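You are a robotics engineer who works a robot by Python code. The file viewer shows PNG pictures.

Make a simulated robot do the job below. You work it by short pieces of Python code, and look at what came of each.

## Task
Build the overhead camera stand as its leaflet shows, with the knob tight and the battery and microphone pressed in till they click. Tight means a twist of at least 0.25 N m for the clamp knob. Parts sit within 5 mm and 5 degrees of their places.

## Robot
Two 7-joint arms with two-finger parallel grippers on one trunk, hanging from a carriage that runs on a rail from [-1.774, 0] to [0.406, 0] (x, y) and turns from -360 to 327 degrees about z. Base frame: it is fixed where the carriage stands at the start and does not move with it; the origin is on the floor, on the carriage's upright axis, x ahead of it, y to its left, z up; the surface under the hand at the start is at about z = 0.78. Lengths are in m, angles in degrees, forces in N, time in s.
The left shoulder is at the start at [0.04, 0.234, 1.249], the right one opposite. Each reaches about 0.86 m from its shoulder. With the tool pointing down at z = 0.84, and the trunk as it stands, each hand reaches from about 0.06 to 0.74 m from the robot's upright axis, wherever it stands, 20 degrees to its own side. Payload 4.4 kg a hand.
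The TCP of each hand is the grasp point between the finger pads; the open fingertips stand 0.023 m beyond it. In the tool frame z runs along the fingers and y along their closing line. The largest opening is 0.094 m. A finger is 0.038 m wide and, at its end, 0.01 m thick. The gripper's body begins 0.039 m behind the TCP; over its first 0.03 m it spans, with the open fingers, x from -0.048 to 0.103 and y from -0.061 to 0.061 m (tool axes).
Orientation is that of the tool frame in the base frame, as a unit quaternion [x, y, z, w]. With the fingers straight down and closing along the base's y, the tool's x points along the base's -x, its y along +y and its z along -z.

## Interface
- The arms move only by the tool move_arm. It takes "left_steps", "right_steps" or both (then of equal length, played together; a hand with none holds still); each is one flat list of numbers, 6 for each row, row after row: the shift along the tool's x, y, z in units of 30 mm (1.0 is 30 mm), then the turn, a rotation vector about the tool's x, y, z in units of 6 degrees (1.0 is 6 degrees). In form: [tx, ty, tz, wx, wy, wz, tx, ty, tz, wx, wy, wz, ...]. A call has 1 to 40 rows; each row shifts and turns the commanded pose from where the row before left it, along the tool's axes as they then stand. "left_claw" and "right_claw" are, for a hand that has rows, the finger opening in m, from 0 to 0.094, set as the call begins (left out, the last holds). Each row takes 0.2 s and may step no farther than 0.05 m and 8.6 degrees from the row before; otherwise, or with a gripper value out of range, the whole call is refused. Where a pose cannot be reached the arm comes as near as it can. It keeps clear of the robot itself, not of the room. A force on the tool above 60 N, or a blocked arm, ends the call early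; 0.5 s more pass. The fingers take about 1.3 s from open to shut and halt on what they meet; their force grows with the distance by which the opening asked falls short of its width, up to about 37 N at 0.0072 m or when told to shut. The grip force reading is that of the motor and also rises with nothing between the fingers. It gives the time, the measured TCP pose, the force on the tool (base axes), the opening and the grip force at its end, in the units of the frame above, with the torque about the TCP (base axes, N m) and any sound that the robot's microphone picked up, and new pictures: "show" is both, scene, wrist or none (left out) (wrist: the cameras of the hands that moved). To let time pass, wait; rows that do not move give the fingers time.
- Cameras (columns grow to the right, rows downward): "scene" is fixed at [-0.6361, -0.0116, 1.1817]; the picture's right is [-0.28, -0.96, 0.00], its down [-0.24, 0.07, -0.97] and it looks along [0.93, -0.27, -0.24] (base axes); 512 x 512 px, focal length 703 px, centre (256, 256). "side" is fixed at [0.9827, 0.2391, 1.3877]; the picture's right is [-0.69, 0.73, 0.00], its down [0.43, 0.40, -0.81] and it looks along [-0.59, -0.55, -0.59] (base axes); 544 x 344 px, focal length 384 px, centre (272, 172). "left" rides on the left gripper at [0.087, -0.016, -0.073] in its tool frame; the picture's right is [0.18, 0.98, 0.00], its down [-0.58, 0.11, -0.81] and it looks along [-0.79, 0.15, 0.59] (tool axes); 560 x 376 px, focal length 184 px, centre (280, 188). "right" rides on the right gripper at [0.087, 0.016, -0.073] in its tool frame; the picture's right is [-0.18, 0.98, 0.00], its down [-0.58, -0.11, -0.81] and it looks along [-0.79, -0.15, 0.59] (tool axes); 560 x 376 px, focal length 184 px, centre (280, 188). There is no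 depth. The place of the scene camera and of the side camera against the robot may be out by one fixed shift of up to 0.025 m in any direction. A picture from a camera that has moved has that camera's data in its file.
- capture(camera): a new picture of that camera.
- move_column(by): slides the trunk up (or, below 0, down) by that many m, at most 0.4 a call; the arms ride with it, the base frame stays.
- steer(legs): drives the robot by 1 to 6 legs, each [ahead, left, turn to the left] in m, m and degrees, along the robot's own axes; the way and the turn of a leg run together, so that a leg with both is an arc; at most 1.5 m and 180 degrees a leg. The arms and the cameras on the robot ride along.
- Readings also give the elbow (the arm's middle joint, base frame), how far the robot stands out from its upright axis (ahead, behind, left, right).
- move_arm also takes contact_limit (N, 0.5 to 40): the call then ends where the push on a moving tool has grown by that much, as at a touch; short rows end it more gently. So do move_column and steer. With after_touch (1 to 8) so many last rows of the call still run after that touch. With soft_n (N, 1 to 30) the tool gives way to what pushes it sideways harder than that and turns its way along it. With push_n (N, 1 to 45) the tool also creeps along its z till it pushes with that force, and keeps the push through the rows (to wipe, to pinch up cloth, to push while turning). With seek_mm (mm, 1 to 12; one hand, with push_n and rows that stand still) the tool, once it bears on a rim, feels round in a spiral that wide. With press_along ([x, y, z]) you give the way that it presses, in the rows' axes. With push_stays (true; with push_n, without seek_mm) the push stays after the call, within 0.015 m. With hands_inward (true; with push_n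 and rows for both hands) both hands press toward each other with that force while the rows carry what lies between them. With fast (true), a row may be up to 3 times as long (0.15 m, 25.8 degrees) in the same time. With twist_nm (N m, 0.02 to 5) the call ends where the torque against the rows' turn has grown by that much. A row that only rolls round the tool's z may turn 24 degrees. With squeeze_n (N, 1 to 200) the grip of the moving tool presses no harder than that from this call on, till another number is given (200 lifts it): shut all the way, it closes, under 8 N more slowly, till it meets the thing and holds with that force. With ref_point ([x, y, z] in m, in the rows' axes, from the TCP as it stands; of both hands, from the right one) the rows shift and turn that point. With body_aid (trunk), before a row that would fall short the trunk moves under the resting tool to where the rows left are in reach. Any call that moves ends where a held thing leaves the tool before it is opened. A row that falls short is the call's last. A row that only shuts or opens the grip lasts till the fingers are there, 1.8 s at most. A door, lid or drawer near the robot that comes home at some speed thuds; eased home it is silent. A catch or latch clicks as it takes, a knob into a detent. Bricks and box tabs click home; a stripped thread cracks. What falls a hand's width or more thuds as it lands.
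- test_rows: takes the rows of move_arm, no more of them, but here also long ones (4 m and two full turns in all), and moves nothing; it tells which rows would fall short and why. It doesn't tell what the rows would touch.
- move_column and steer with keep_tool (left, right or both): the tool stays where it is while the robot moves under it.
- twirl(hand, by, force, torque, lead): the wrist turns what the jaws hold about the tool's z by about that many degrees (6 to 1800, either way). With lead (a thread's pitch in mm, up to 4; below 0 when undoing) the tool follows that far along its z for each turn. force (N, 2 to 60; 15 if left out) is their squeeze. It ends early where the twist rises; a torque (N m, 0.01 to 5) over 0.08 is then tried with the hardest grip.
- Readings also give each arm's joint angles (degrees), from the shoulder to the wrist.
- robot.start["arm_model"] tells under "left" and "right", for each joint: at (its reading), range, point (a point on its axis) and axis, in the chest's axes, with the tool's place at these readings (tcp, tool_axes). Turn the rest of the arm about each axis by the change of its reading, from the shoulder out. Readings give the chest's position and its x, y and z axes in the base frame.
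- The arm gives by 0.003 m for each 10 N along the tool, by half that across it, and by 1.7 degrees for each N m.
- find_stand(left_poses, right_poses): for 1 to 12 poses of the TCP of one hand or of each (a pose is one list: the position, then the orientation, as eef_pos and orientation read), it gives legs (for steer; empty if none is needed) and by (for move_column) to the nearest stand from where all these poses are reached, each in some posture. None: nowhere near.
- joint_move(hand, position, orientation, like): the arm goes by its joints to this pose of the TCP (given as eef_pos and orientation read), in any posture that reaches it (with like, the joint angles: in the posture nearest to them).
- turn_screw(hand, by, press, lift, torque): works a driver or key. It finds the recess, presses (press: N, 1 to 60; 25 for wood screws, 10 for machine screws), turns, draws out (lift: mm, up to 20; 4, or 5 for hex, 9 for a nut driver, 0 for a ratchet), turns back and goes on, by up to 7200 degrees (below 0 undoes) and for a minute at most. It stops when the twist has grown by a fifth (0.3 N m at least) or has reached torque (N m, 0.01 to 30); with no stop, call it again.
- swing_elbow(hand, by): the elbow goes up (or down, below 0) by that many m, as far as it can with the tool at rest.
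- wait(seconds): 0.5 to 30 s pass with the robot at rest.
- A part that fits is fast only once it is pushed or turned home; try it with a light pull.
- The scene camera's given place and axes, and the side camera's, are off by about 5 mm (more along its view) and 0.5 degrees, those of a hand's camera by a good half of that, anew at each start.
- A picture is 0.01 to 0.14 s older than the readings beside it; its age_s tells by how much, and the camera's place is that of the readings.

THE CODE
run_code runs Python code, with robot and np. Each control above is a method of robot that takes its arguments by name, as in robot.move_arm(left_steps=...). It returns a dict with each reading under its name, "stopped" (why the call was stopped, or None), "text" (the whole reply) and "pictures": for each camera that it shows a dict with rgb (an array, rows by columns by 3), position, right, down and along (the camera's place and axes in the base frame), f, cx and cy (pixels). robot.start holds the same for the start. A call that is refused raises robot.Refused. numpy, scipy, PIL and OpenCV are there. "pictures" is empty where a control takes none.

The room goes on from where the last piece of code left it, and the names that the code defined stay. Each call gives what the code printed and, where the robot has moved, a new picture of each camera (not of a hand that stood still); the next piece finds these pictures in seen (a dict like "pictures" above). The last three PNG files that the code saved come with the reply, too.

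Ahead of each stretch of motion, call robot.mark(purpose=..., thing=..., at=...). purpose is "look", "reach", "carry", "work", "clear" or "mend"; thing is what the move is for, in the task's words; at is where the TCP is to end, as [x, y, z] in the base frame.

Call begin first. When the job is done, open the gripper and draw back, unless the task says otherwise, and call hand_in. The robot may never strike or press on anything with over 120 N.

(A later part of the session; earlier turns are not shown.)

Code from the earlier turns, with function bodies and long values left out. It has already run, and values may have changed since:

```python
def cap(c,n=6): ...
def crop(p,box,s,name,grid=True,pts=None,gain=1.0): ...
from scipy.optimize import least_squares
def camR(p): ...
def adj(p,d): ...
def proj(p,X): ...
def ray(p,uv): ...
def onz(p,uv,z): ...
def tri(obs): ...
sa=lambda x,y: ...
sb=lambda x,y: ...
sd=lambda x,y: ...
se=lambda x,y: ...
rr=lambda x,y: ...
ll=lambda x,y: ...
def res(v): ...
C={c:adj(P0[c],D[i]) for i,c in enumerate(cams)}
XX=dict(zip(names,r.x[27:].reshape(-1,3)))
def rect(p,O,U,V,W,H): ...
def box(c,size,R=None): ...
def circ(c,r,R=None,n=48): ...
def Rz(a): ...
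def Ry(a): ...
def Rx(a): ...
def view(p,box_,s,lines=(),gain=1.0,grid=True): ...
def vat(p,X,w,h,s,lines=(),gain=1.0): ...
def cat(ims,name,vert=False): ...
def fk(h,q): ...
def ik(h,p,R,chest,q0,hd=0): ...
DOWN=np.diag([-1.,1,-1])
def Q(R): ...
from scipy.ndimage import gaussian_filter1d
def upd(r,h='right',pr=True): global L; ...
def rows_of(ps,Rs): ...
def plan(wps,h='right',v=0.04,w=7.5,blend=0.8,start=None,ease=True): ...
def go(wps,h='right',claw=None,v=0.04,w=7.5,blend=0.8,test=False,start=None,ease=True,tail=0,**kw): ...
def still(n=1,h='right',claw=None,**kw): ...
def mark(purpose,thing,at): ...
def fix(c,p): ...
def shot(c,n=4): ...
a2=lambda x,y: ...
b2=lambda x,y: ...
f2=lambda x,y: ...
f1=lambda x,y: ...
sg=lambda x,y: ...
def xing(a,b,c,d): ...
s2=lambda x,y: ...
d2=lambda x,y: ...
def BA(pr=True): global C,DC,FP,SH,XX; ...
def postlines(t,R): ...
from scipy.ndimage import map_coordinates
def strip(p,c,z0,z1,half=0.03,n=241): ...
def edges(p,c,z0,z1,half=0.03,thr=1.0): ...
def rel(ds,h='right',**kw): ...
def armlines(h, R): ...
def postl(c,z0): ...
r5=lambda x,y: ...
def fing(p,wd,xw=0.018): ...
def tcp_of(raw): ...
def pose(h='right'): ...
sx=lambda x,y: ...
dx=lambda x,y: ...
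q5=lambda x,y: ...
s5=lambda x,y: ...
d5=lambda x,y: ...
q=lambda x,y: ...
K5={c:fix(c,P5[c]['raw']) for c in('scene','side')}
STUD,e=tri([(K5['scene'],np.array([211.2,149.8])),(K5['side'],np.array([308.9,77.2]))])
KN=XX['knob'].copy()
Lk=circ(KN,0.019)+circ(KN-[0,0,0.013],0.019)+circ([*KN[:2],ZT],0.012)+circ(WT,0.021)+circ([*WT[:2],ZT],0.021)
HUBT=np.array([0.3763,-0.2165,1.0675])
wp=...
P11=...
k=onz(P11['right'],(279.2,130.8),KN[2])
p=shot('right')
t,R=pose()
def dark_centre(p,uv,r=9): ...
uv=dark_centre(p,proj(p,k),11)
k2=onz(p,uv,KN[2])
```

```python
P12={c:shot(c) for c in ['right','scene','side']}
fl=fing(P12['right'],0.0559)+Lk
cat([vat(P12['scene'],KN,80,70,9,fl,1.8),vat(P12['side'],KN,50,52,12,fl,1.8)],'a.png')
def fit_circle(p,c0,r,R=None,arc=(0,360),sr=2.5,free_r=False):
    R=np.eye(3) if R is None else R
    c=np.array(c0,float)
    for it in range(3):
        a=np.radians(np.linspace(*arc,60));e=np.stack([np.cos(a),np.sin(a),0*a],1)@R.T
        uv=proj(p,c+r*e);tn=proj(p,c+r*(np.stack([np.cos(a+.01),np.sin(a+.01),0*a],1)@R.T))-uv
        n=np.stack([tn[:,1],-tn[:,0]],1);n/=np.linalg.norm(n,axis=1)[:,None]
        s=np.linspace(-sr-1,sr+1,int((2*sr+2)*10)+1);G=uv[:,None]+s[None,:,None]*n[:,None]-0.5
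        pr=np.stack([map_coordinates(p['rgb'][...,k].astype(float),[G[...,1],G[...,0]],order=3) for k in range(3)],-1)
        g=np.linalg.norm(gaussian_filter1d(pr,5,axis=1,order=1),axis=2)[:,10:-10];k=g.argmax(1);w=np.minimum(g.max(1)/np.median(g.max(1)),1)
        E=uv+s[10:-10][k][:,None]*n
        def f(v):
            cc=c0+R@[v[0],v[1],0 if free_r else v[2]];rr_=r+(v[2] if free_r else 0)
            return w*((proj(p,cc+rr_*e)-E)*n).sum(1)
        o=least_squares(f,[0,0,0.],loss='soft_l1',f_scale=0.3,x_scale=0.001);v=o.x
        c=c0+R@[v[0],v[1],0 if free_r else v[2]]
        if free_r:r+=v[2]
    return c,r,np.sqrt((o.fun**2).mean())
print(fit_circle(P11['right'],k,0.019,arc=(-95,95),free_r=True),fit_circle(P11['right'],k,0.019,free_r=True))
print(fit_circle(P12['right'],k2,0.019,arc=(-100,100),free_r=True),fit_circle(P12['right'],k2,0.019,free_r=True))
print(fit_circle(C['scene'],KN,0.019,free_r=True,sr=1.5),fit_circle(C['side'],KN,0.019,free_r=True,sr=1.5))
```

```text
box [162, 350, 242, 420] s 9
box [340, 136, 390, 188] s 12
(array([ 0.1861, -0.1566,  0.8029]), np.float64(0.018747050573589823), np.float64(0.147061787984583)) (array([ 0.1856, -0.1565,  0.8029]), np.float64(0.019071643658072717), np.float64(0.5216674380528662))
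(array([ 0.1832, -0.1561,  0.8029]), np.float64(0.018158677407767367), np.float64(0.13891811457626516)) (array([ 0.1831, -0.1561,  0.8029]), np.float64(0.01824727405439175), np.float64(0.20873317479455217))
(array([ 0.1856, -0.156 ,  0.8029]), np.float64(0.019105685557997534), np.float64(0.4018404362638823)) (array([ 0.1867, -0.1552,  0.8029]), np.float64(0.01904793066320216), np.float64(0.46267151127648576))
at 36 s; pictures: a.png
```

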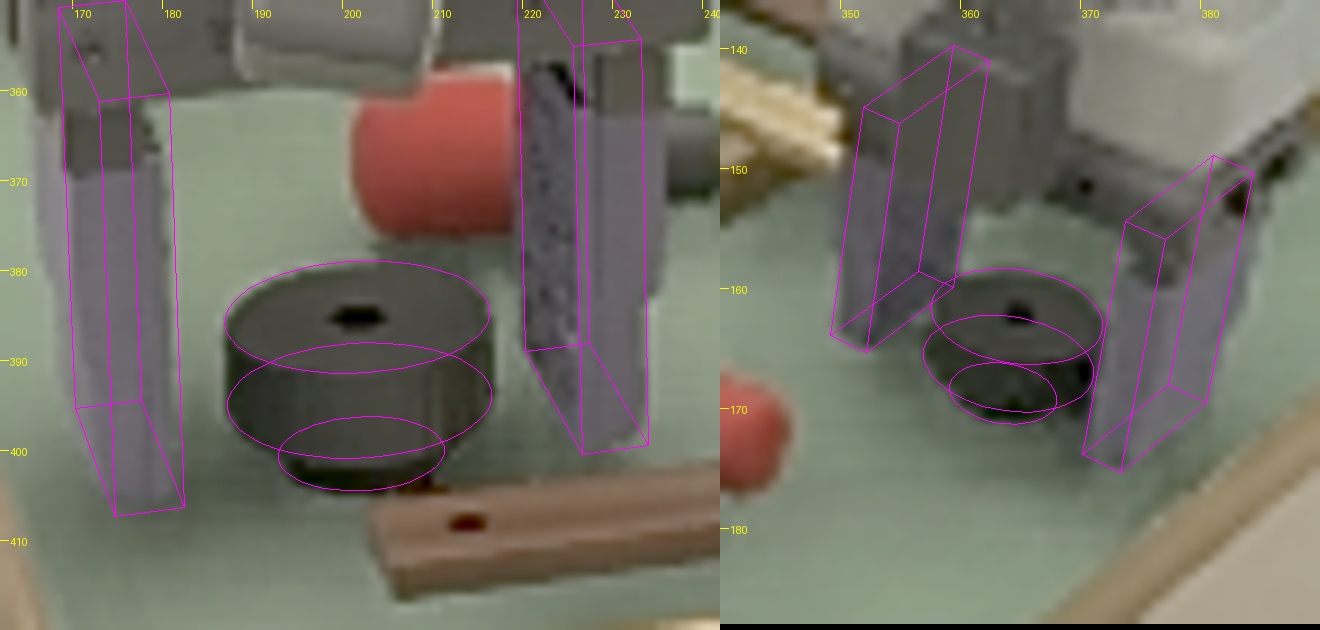

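```python
rel([[0.0025,-0.001,-0.001]]+[[0,0,0]]*4,claw=0.0)
p=shot('right');t,R=pose();print(t)
def intool(p,r,z,arc=(-100,100)):
    t,R=p['tcp'];c,_,e=fit_circle(p,t+R@[0,0,z],r,R@DOWN,arc);return R.T@(c-t),e
print(intool(p,0.0189,0.008,(-70,70)))
uv=dark_centre(p,proj(p,t+R@[0,0,0.008]),11);print(uv,proj(p,t+R@[0,0,0.008]))
view(p,(200,100,360,220),7,circ(t+R@[0,0,0.008],0.019)+circ(t+R@[0,0,0.008],0.004),2).save('a.png')
for c in ['scene','side']:
    for nm,p_ in [('before',K5[c]),('now',P12[c])]:
        for z0,z1 in[(1.072,1.081),(0.99,1.02)]:
            E,e=edges(p_,STUD,z0,z1,0.02);print(c,nm,z0,[(float(a),b) for a,b in E])
```

```text
t: 37.4
right_eef_pos: [0.1881, -0.158, 0.808]
right_orientation: [0.001, 1.0, -0.001, -0.002]
right_force: [-0.9, -0.7, -0.2]
right_mean force: [-0.18, 0.05, 0.09]
right_ft_torque: [0.03, 0.0, 0.0]
right_grip_width: 0.0363
right_gripper_force: 36.8
right_joint angles: [7.3, 37.3, -75.3, 104.7, 17.2, -70.8, 72.2]
right_elbow: [0.0854, -0.4394, 1.1039]
right joints allow a turn about the tool's z of: [170.0, -300.0]
chest position: [0.0003, 0.0002, 1.4183]
--
[ 0.1882 -0.1569  0.8094]
(array([-0.0012, -0.0005,  0.0086]), np.float64(0.09169477940545522))
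[278.3438 169.7493] [278.7203 169.0977]
scene before 1.072 [(-2.9, 86), (-0.4, 204), (1.6, 168), (4.1, 75)]
scene before 0.99 [(-15.7, 2), (-14.0, 1), (-12.2, 7), (-7.9, 3), (9.3, 2), (11.5, 10), (13.5, 1)]
scene now 1.072 [(-3.6, 66), (-0.5, 192), (1.3, 194), (3.2, 81), (12.8, 52), (14.9, 43)]
scene now 0.99 [(-12.3, 7), (-10.3, 4), (-7.9, 16), (-5.7, 5), (8.1, 3), (10.1, 10)]
side before 1.072 [(-5.4, 37), (-3.3, 37), (-1.2, 75), (1.0, 130), (3.3, 84), (5.5, 51)]
side before 0.99 [(-16.8, 8), (-13.2, 17), (-10.0, 3), (10.8, 4), (13.4, 16), (16.0, 19), (18.5, 6)]
side now 1.072 [(-17.6, 10), (-14.0, 20), (-9.0, 18), (-6.6, 19), (-3.4, 33), (-1.4, 39), (1.3, 52), (3.7, 20), (9.3, 17), (17.4, 12)]
side now 0.99 [(-15.3, 5), (-1.5, 4), (1.4, 10), (4.3, 3), (12.9, 7), (15.7, 19), (18.3, 6)]
at 37 s; pictures: scene, right, side, a.png
```

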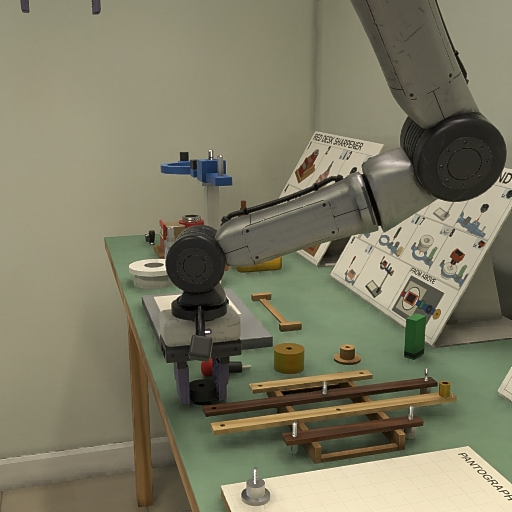

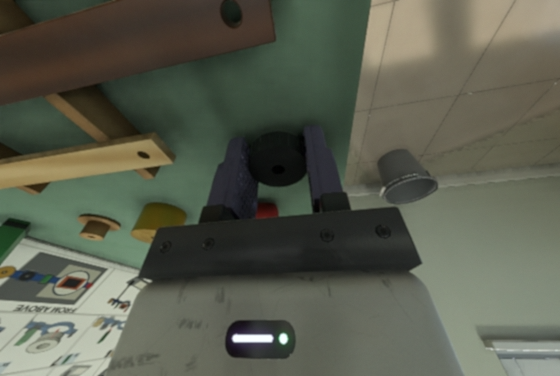

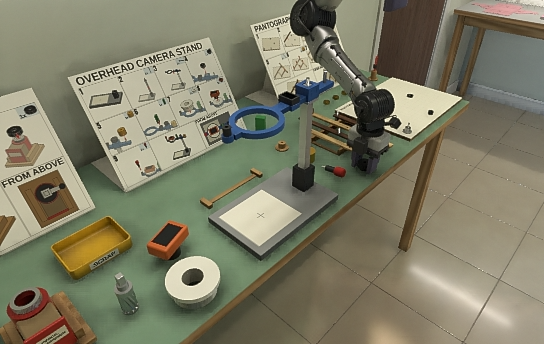

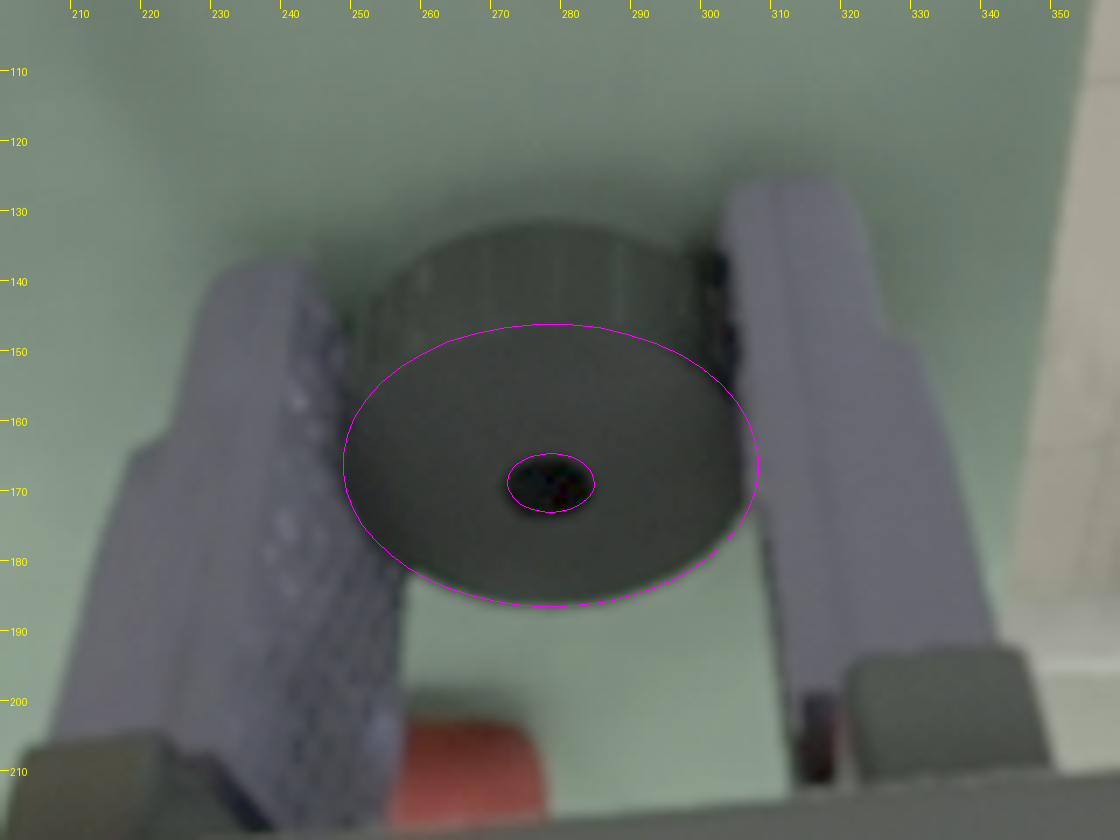

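```python
ST=np.array([0.378,-0.216,1.0848])
tgt=ST+[-0.0005,0,0.035]
t,R=pose()
wp=[(t+[0,0,0.05],DOWN),([0.235,-0.135,1.01],DOWN),([0.315,-0.145,1.112],DOWN),(tgt+[-0.005,0.006,0.008],DOWN),(tgt,DOWN)]
mark('carry','clamp knob',tgt-[0,0,0.006])
if go(wp,test=True,blend=0.6):
    go(wp,tail=2,blend=0.6)
    P13={c:shot(c) for c in ['right','scene','side']}
    t,R=pose();print(t)
    def knobl(t,R): return circ(t+R@[-0.0007,0,0.008],0.019)+circ(t+R@[-0.0007,0,0.022],0.019)+circ(t+R@[-0.0007,0,0.030],0.012)
    Lh=knobl(t,R)+circ(ST,0.004)
    cat([vat(P13[c],ST,50,60,12,Lh,1.5) for c in['scene','side']],'a.png')
    view(P13['right'],(200,0,360,200),6,Lh+armlines(ST-[0,0,0.017],np.eye(3)),1.8).save('b.png')
```

```text
12 rows: every row is in reach
t: 40.3
right_eef_pos: [0.3757, -0.2204, 1.1199]
right_orientation: [-0.001, 1.0, 0.002, 0.0]
right_force: [0.4, 0.9, 0.0]
right_mean force: [0.26, -0.23, -0.26]
right_ft_torque: [0.03, 0.0, -0.01]
right_grip_width: 0.0363
right_gripper_force: 36.9
right_joint angles: [46.7, 52.1, -64.8, 128.6, 63.6, -96.9, 69.0]
right_elbow: [0.2322, -0.5113, 1.2583]
right joints allow a turn about the tool's z of: [110.0, -250.0]
chest position: [0.0003, 0.0005, 1.4199]
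--
[ 0.375  -0.2172  1.1216]
box [185, 120, 235, 180] s 12
box [283, 47, 333, 107] s 12
at 40 s; pictures: scene, right, side, a.png, b.png
```

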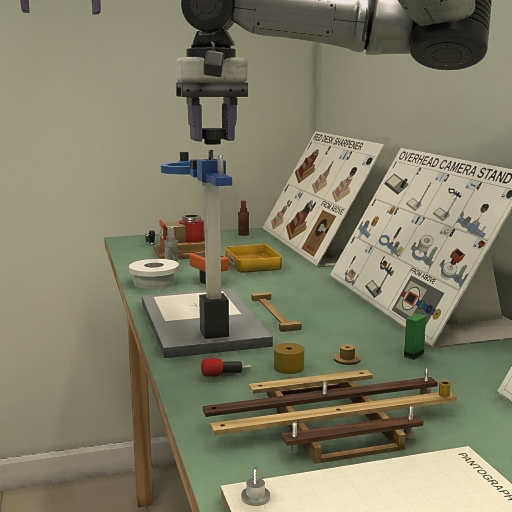

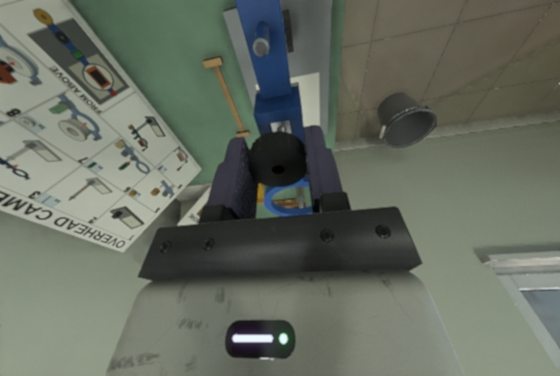

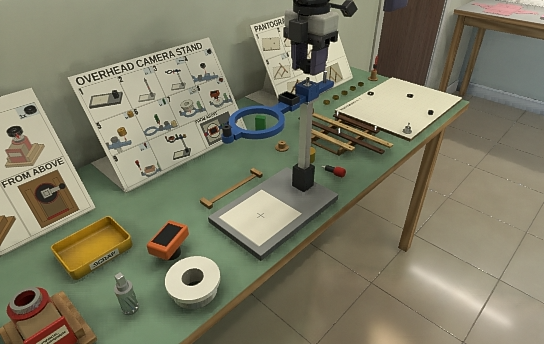

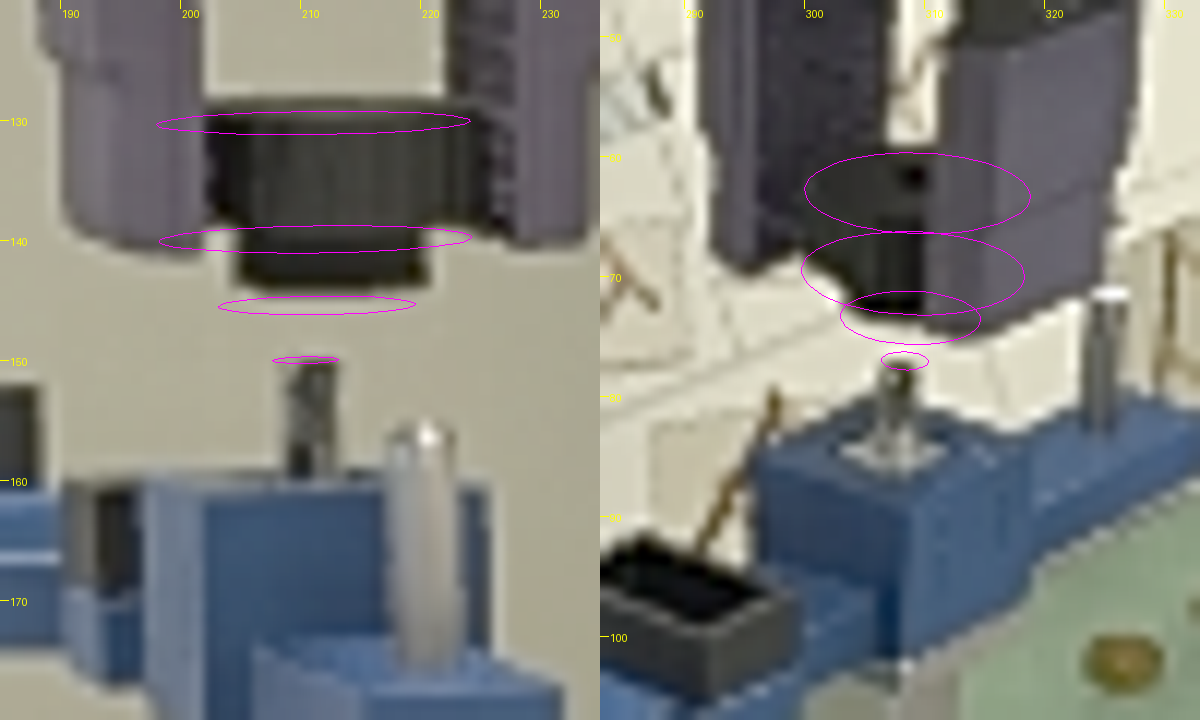

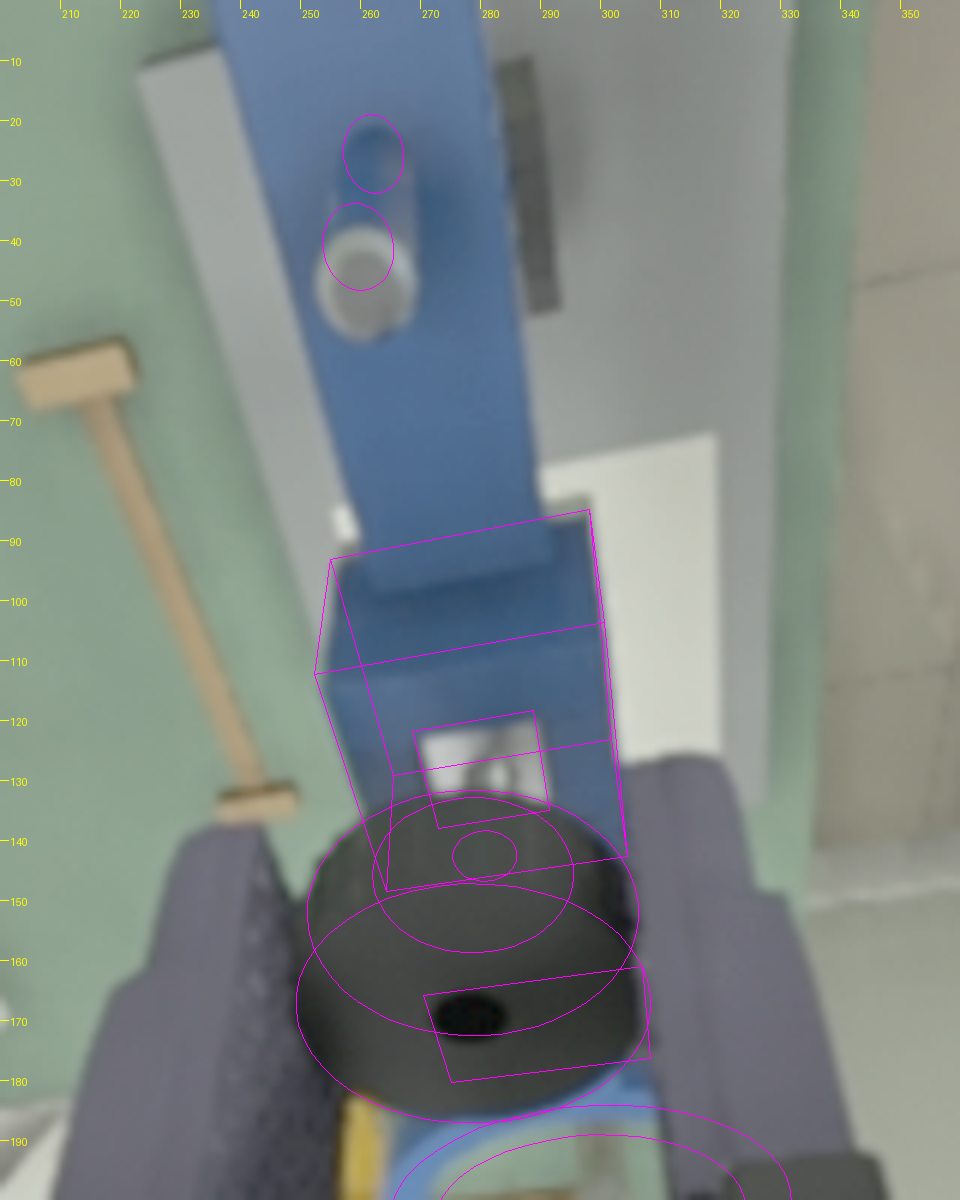

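```python
r=rel([[0.004,0.0019,-0.004]]+[[0,0,-0.002]]*10,contact_limit=4)
P14={c:shot(c) for c in ['right','scene','side']}
t,R=pose();print(t)
Lh=knobl(t,R)+circ(ST,0.004)
cat([vat(P14[c],ST,50,60,12,(),1.5) for c in['scene','side']],'a.png')
view(P14['right'],(200,60,360,200),6,Lh+armlines(ST-[0,0,0.017],np.eye(3)),1.8).save('b.png')
```

```text
t: 42.0
right_eef_pos: [0.3773, -0.2152, 1.1111]
right_orientation: [-0.001, 1.0, 0.002, 0.0]
right_force: [-0.4, -0.3, 0.6]
right_ft_torque: [-0.02, 0.0, 0.01]
right_grip_width: 0.0363
right_gripper_force: 37.0
right_joint angles: [46.1, 51.2, -65.3, 127.3, 62.5, -96.3, 68.5]
right_elbow: [0.2357, -0.5073, 1.2531]
right joints allow a turn about the tool's z of: [110.0, -250.0]
chest position: [0.0003, 0.0004, 1.4199]
stopped in row 6 (right hand): the force on the tool changed by as much as was asked; the commanded pose now lies on the row's line, as far along as the tool got
--
[ 0.3784 -0.2146  1.1122]
box [185, 120, 235, 180] s 12
box [283, 47, 333, 107] s 12
at 42 s; pictures: scene, right, side, a.png, b.png
```

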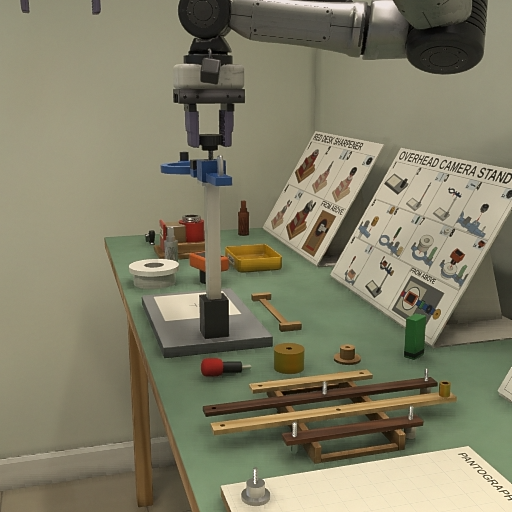

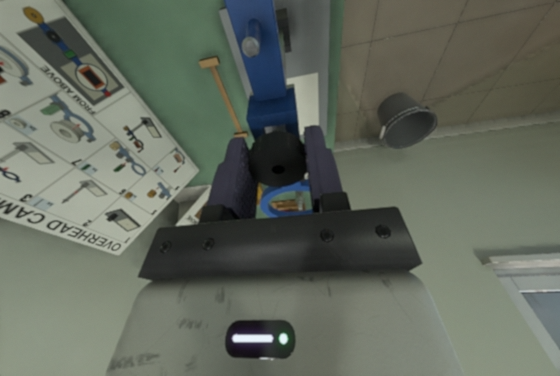

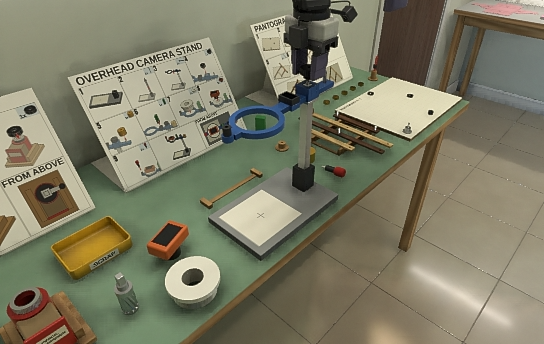

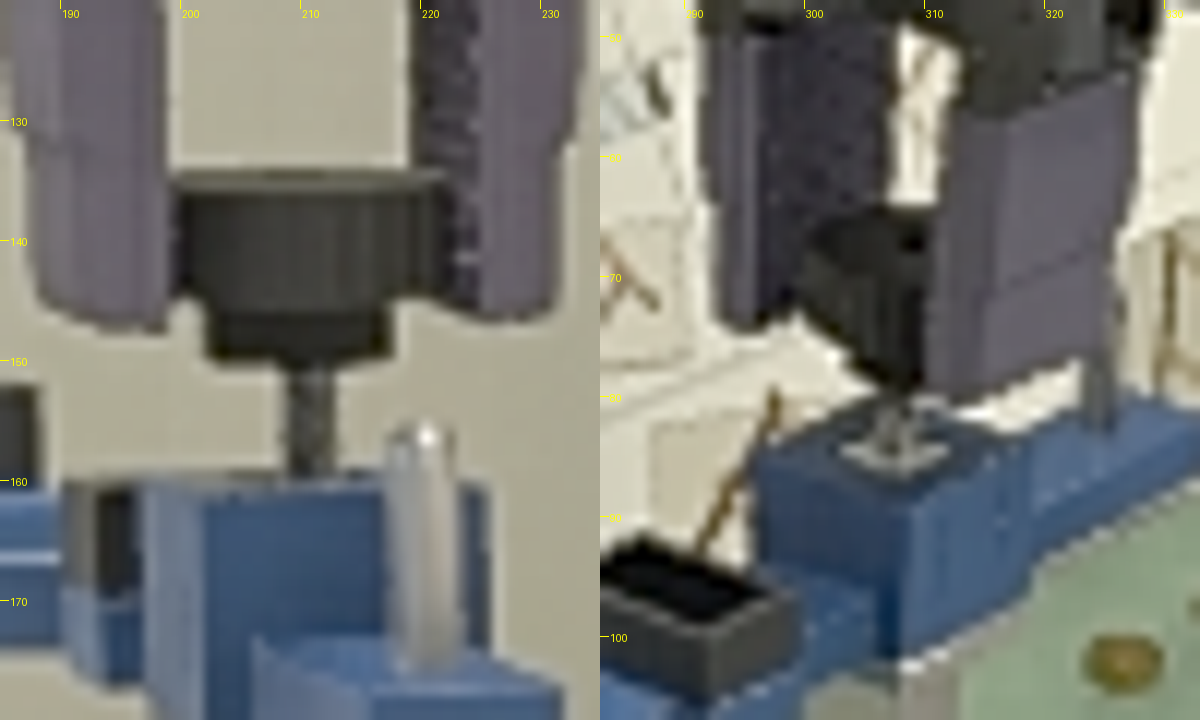

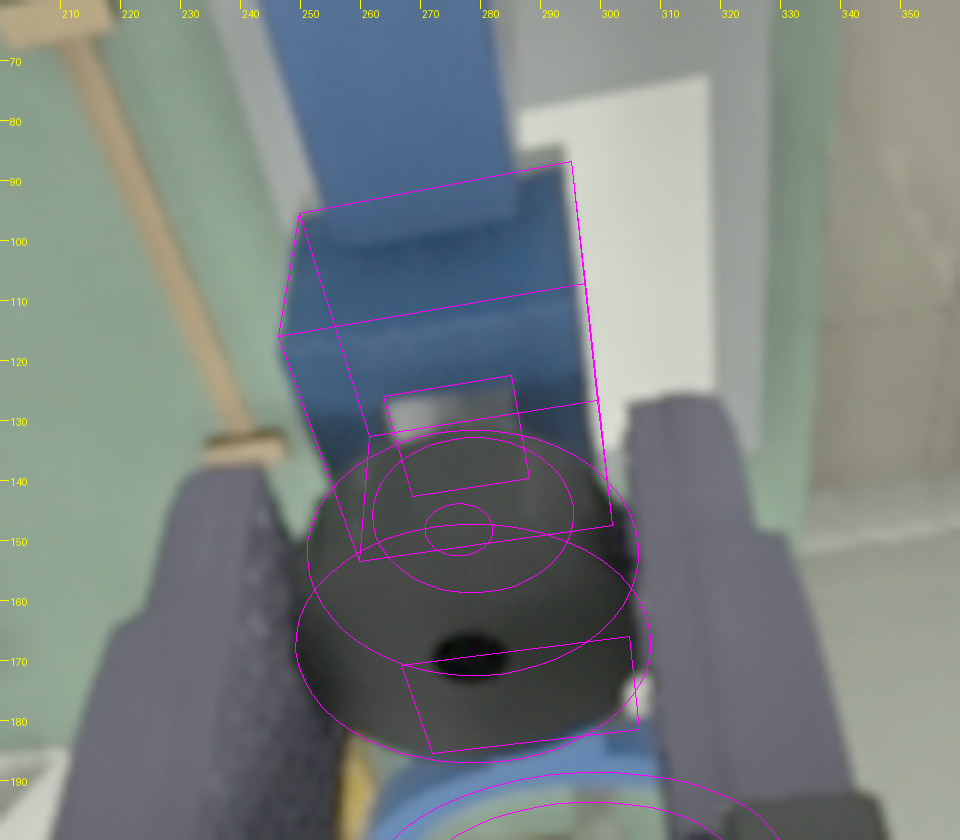

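```python
mark('work','clamp knob',ST+[0,0,0.012])
r=rel([[-0.0002,-0.0012,0]]+[[0,0,0]]*4,push_n=3)
P15={c:shot(c) for c in ['right','scene','side']}
t,R=pose();print(t)
cat([vat(P15[c],ST,50,60,12,(),1.5) for c in['scene','side']],'a.png')
view(P15['right'],(200,60,360,200),6,knobl(t,R)+armlines(ST-[0,0,0.017],np.eye(3)),1.8).save('b.png')
```

```text
t: 43.4
right_eef_pos: [0.3793, -0.2164, 1.1067]
right_orientation: [-0.001, 1.0, 0.002, 0.0]
right_force: [0.9, 0.4, -0.3]
right_mean force: [-0.04, -0.07, -0.38]
right_ft_torque: [0.01, 0.03, 0.0]
right_grip_width: 0.0363
right_gripper_force: 36.9
right_joint angles: [45.7, 51.4, -65.5, 126.8, 61.9, -95.7, 68.0]
right_elbow: [0.2287, -0.507, 1.2493]
right joints allow a turn about the tool's z of: [110.0, -250.0]
chest position: [0.0003, 0.0004, 1.4199]
--
[ 0.3791 -0.2159  1.1069]
box [185, 120, 235, 180] s 12
box [283, 47, 333, 107] s 12
at 43 s; pictures: scene, right, side, a.png, b.png
```

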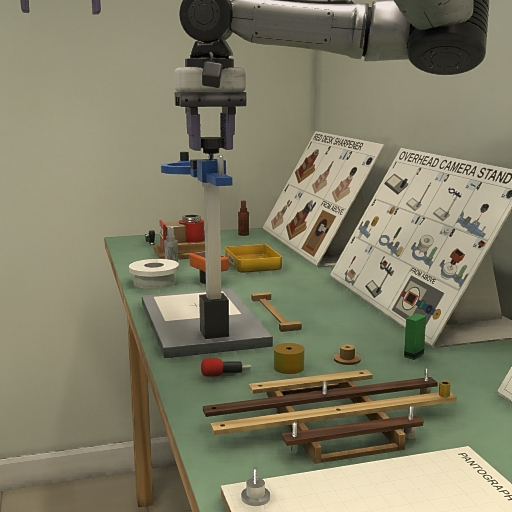

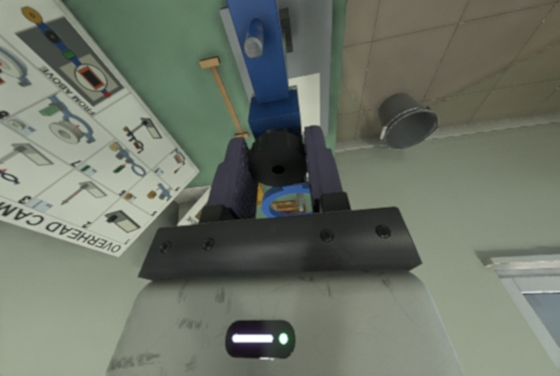

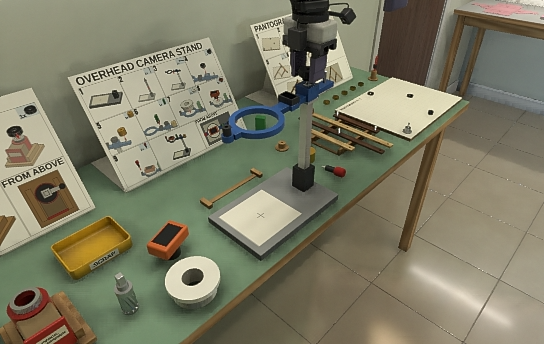

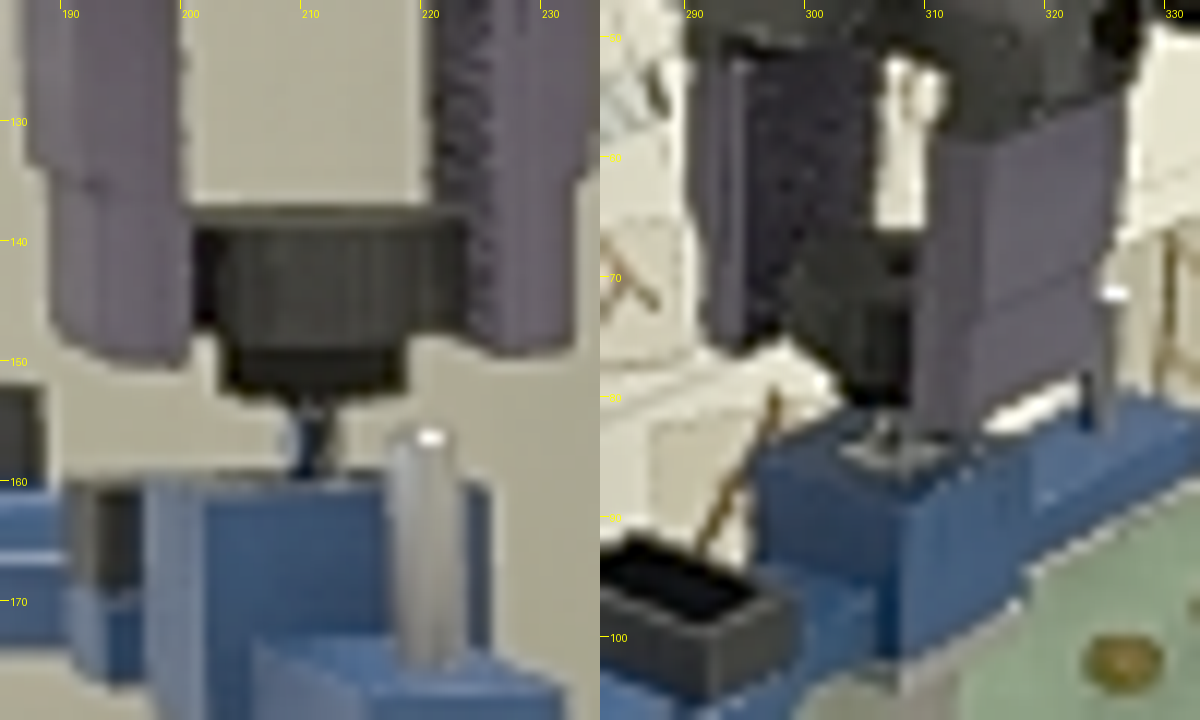

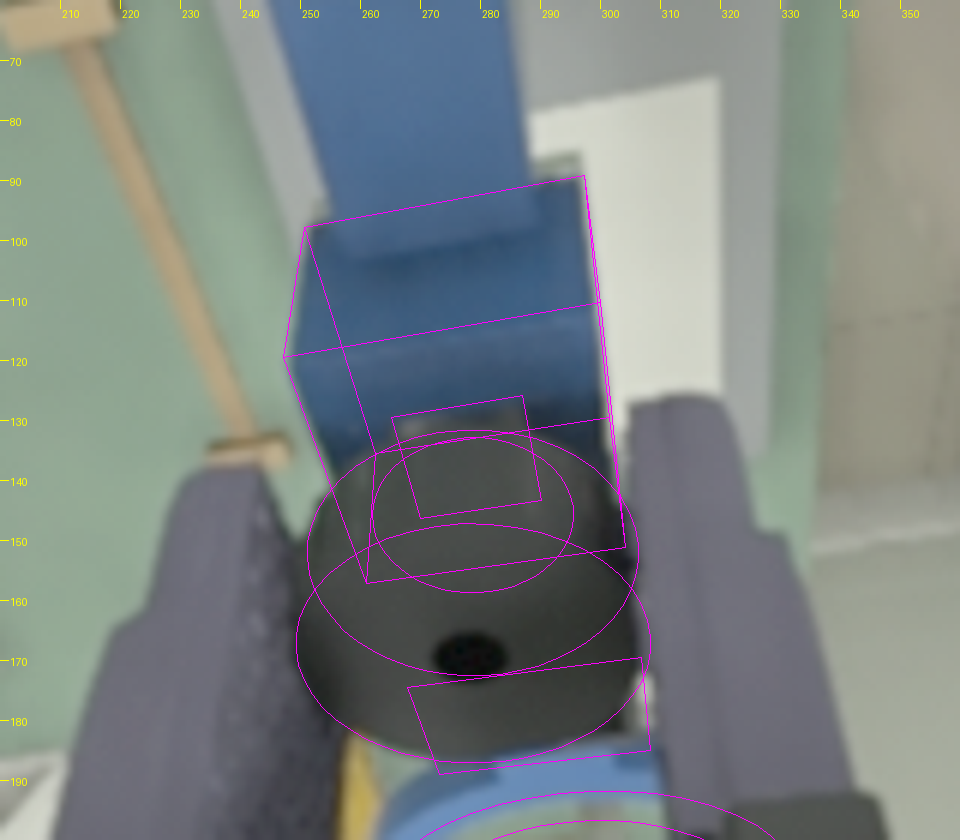

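```python
r=upd(robot.move_arm(right_steps=[0,0,0,0,0,0]*2+[0,0,0,0,0,1.5]*10,push_n=4,twist_nm=0.2))
P16={c:shot(c) for c in ['right','scene','side']}
t,R=pose();print(t)
cat([vat(P16[c],ST,50,60,12,(),1.5) for c in['scene','side']],'a.png')
```

```text
t: 46.3
right_eef_pos: [0.3781, -0.2176, 1.101]
right_orientation: [0.708, 0.706, -0.003, -0.001]
right_force: [-3.6, -0.6, 3.1]
right_ft_torque: [-0.14, 0.32, 0.07]
right_grip_width: 0.0363
right_gripper_force: 37.3
right_joint angles: [33.2, 46.2, -50.5, 126.3, 56.6, -104.6, 152.4]
right_elbow: [0.2092, -0.4896, 1.1959]
right joints allow a turn about the tool's z of: [30.0, -340.0]
chest position: [0.0001, 0.0003, 1.42]
--
[ 0.3779 -0.2173  1.1028]
box [185, 120, 235, 180] s 12
box [283, 47, 333, 107] s 12
at 46 s; pictures: scene, right, side, a.png
```

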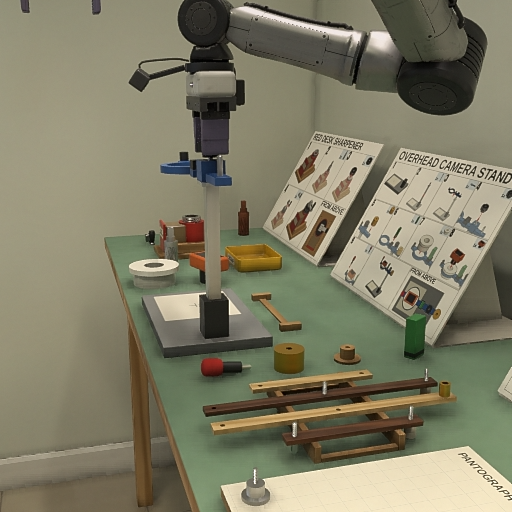

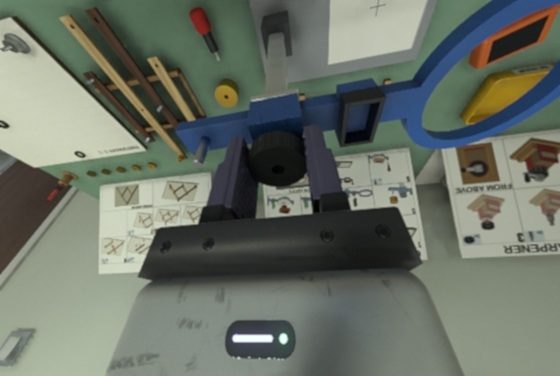

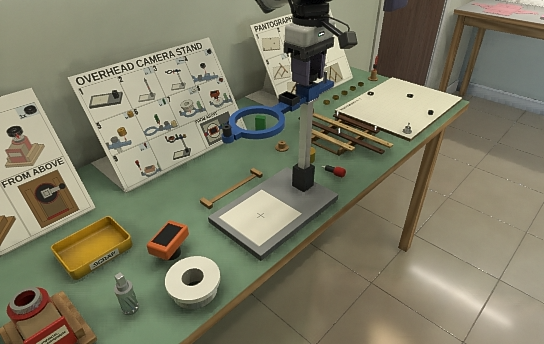

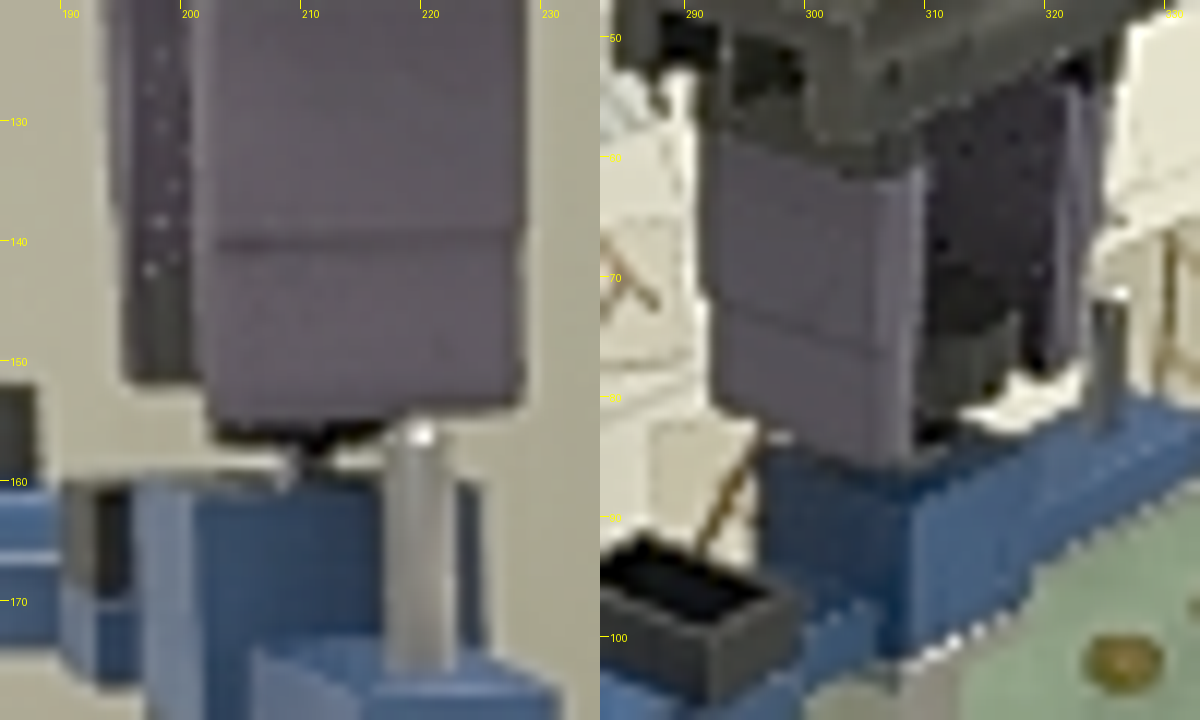

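```python
r=upd(robot.twirl(hand='right',by=1440,force=15,torque=0.08,lead=1.25))
P17={c:shot(c) for c in ['right','scene','side']}
t,R=pose();print(t)
cat([vat(P17[c],ST,50,60,12,(),1.5) for c in['scene','side']],'a.png')
Lb=[np.array([XX[k] for k in('paper++','paper+-','paper--','paper-+','paper++')]),np.array([XX[k] for k in('base++','base+-','base--','base-+','base++')])]
view(P17['side'],(190,150,360,270),6,Lb).save('b.png')
```

```text
t: 105.2
right_eef_pos: [0.3751, -0.2169, 1.097]
right_orientation: [0.769, 0.639, -0.003, -0.001]
right_force: [0.2, 0.3, 0.6]
right_mean force: [-0.07, 0.06, -0.09]
right_ft_torque: [-0.02, -0.03, -0.03]
right_grip_width: 0.0563
right_gripper_force: 0.1
right_joint angles: [21.4, 37.2, -35.1, 126.5, 48.0, -115.3, 154.0]
right_elbow: [0.1755, -0.4456, 1.1434]
chest position: [0.0003, 0.0005, 1.4199]
fingers rolled: 1270.0
strokes: 8
--
[ 0.3747 -0.2147  1.0981]
box [185, 120, 235, 180] s 12
box [283, 47, 333, 107] s 12
at 105 s; pictures: scene, right, side, a.png, b.png
```

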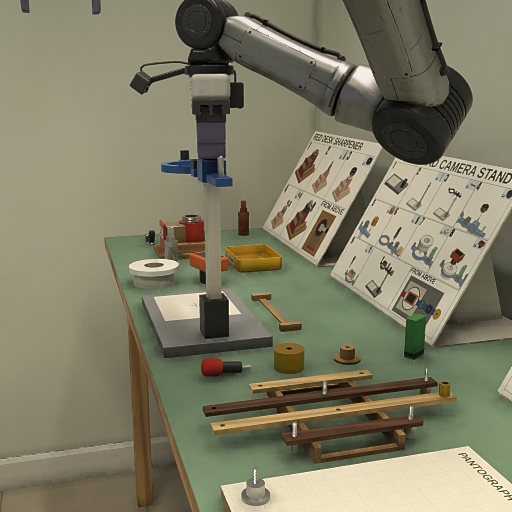

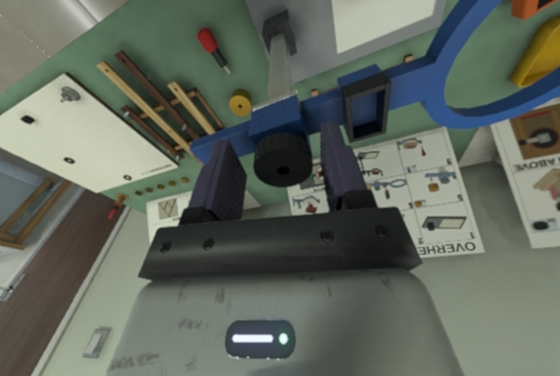

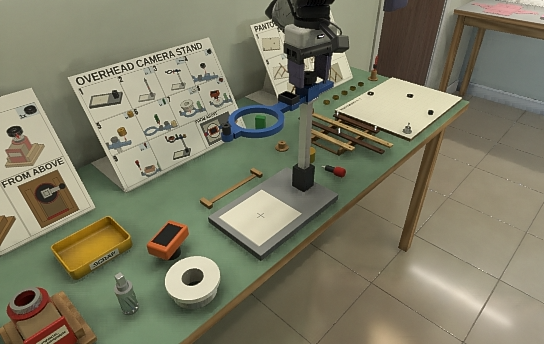

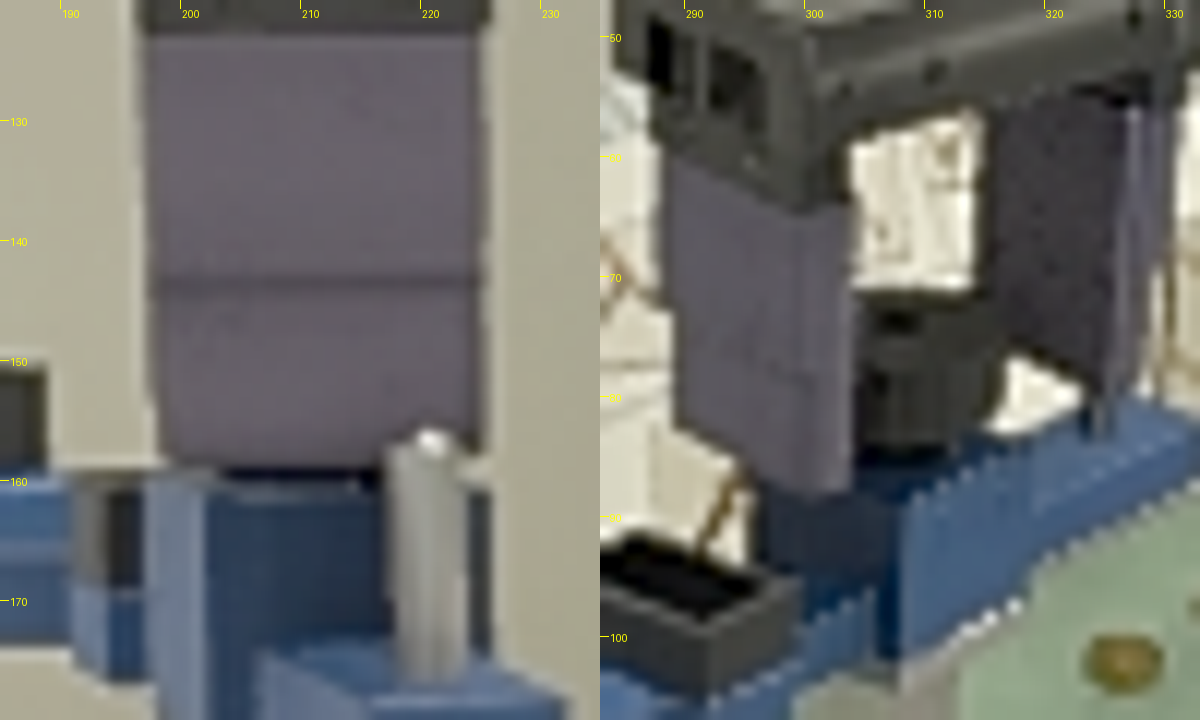

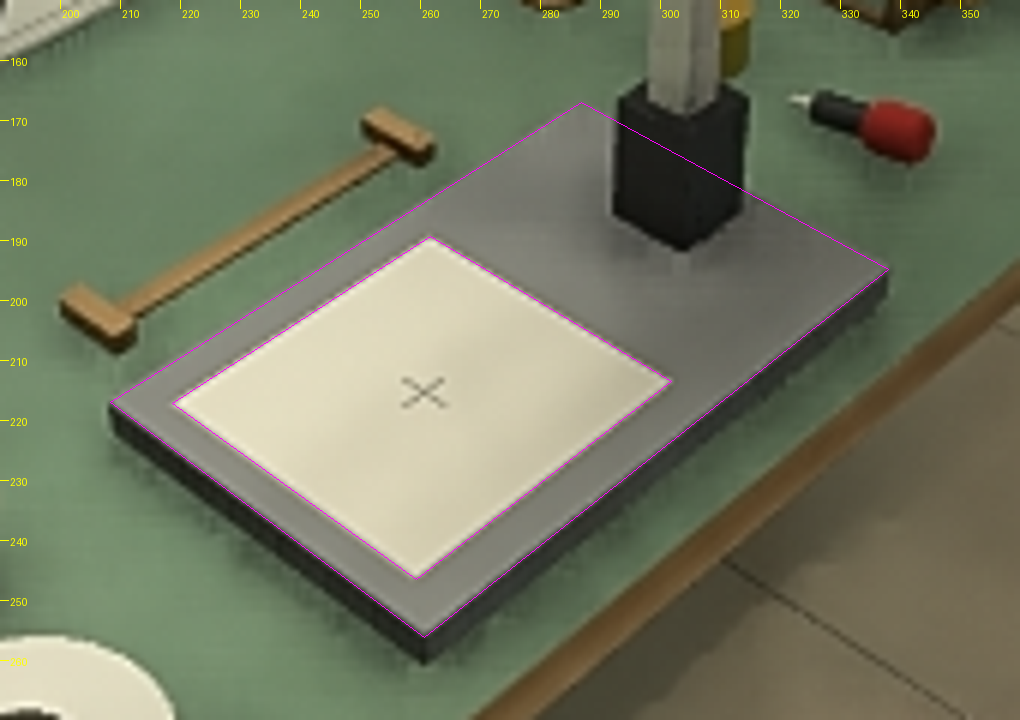

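```python
print([l for l in r['text'].split('\n') if not l.startswith(('left_','right_'))],r['stopped'])
p=P17['right'];print(intool(p,0.0189,0.008,(-70,70)))
uv=dark_centre(p,(283,170),11);k=onz(p,uv,t[2]-0.008);print(uv,k,R.T@(k-t))
view(p,(200,60,420,220),6,knobl(t,R),2).save('a.png')
print(np.degrees(np.arctan2(*(R@DOWN)[[1,0],0])))
go([([k[0],k[1],t[2]],Rz(-20)@DOWN)],test=True)
```

```text
['t: 105.2', 'trunk travel left (down, up): [-0.557, 0.213]', 'robot x, y, heading: [-0.0026, -0.0006, 0.1]', 'stands out: [0.591, 0.094, 0.323, 0.527]', 'chest position: [0.0003, 0.0005, 1.4199]', 'chest axes: [[1.0, 0.0, 0.0], [0.0, 1.0, 0.0001], [0.0, -0.0001, 1.0]]', 'fingers rolled: 1270.0', 'strokes: 8'] None
(array([-0.0011,  0.0027,  0.0078]), np.float64(0.13407838872626623))
[283.2065 170.855 ] [ 0.3767 -0.2174  1.0901] [-0.0022  0.0026  0.008 ]
-100.45631354103027
12 rows: every row is in reach
at 105 s; pictures: scene, side, a.png
```

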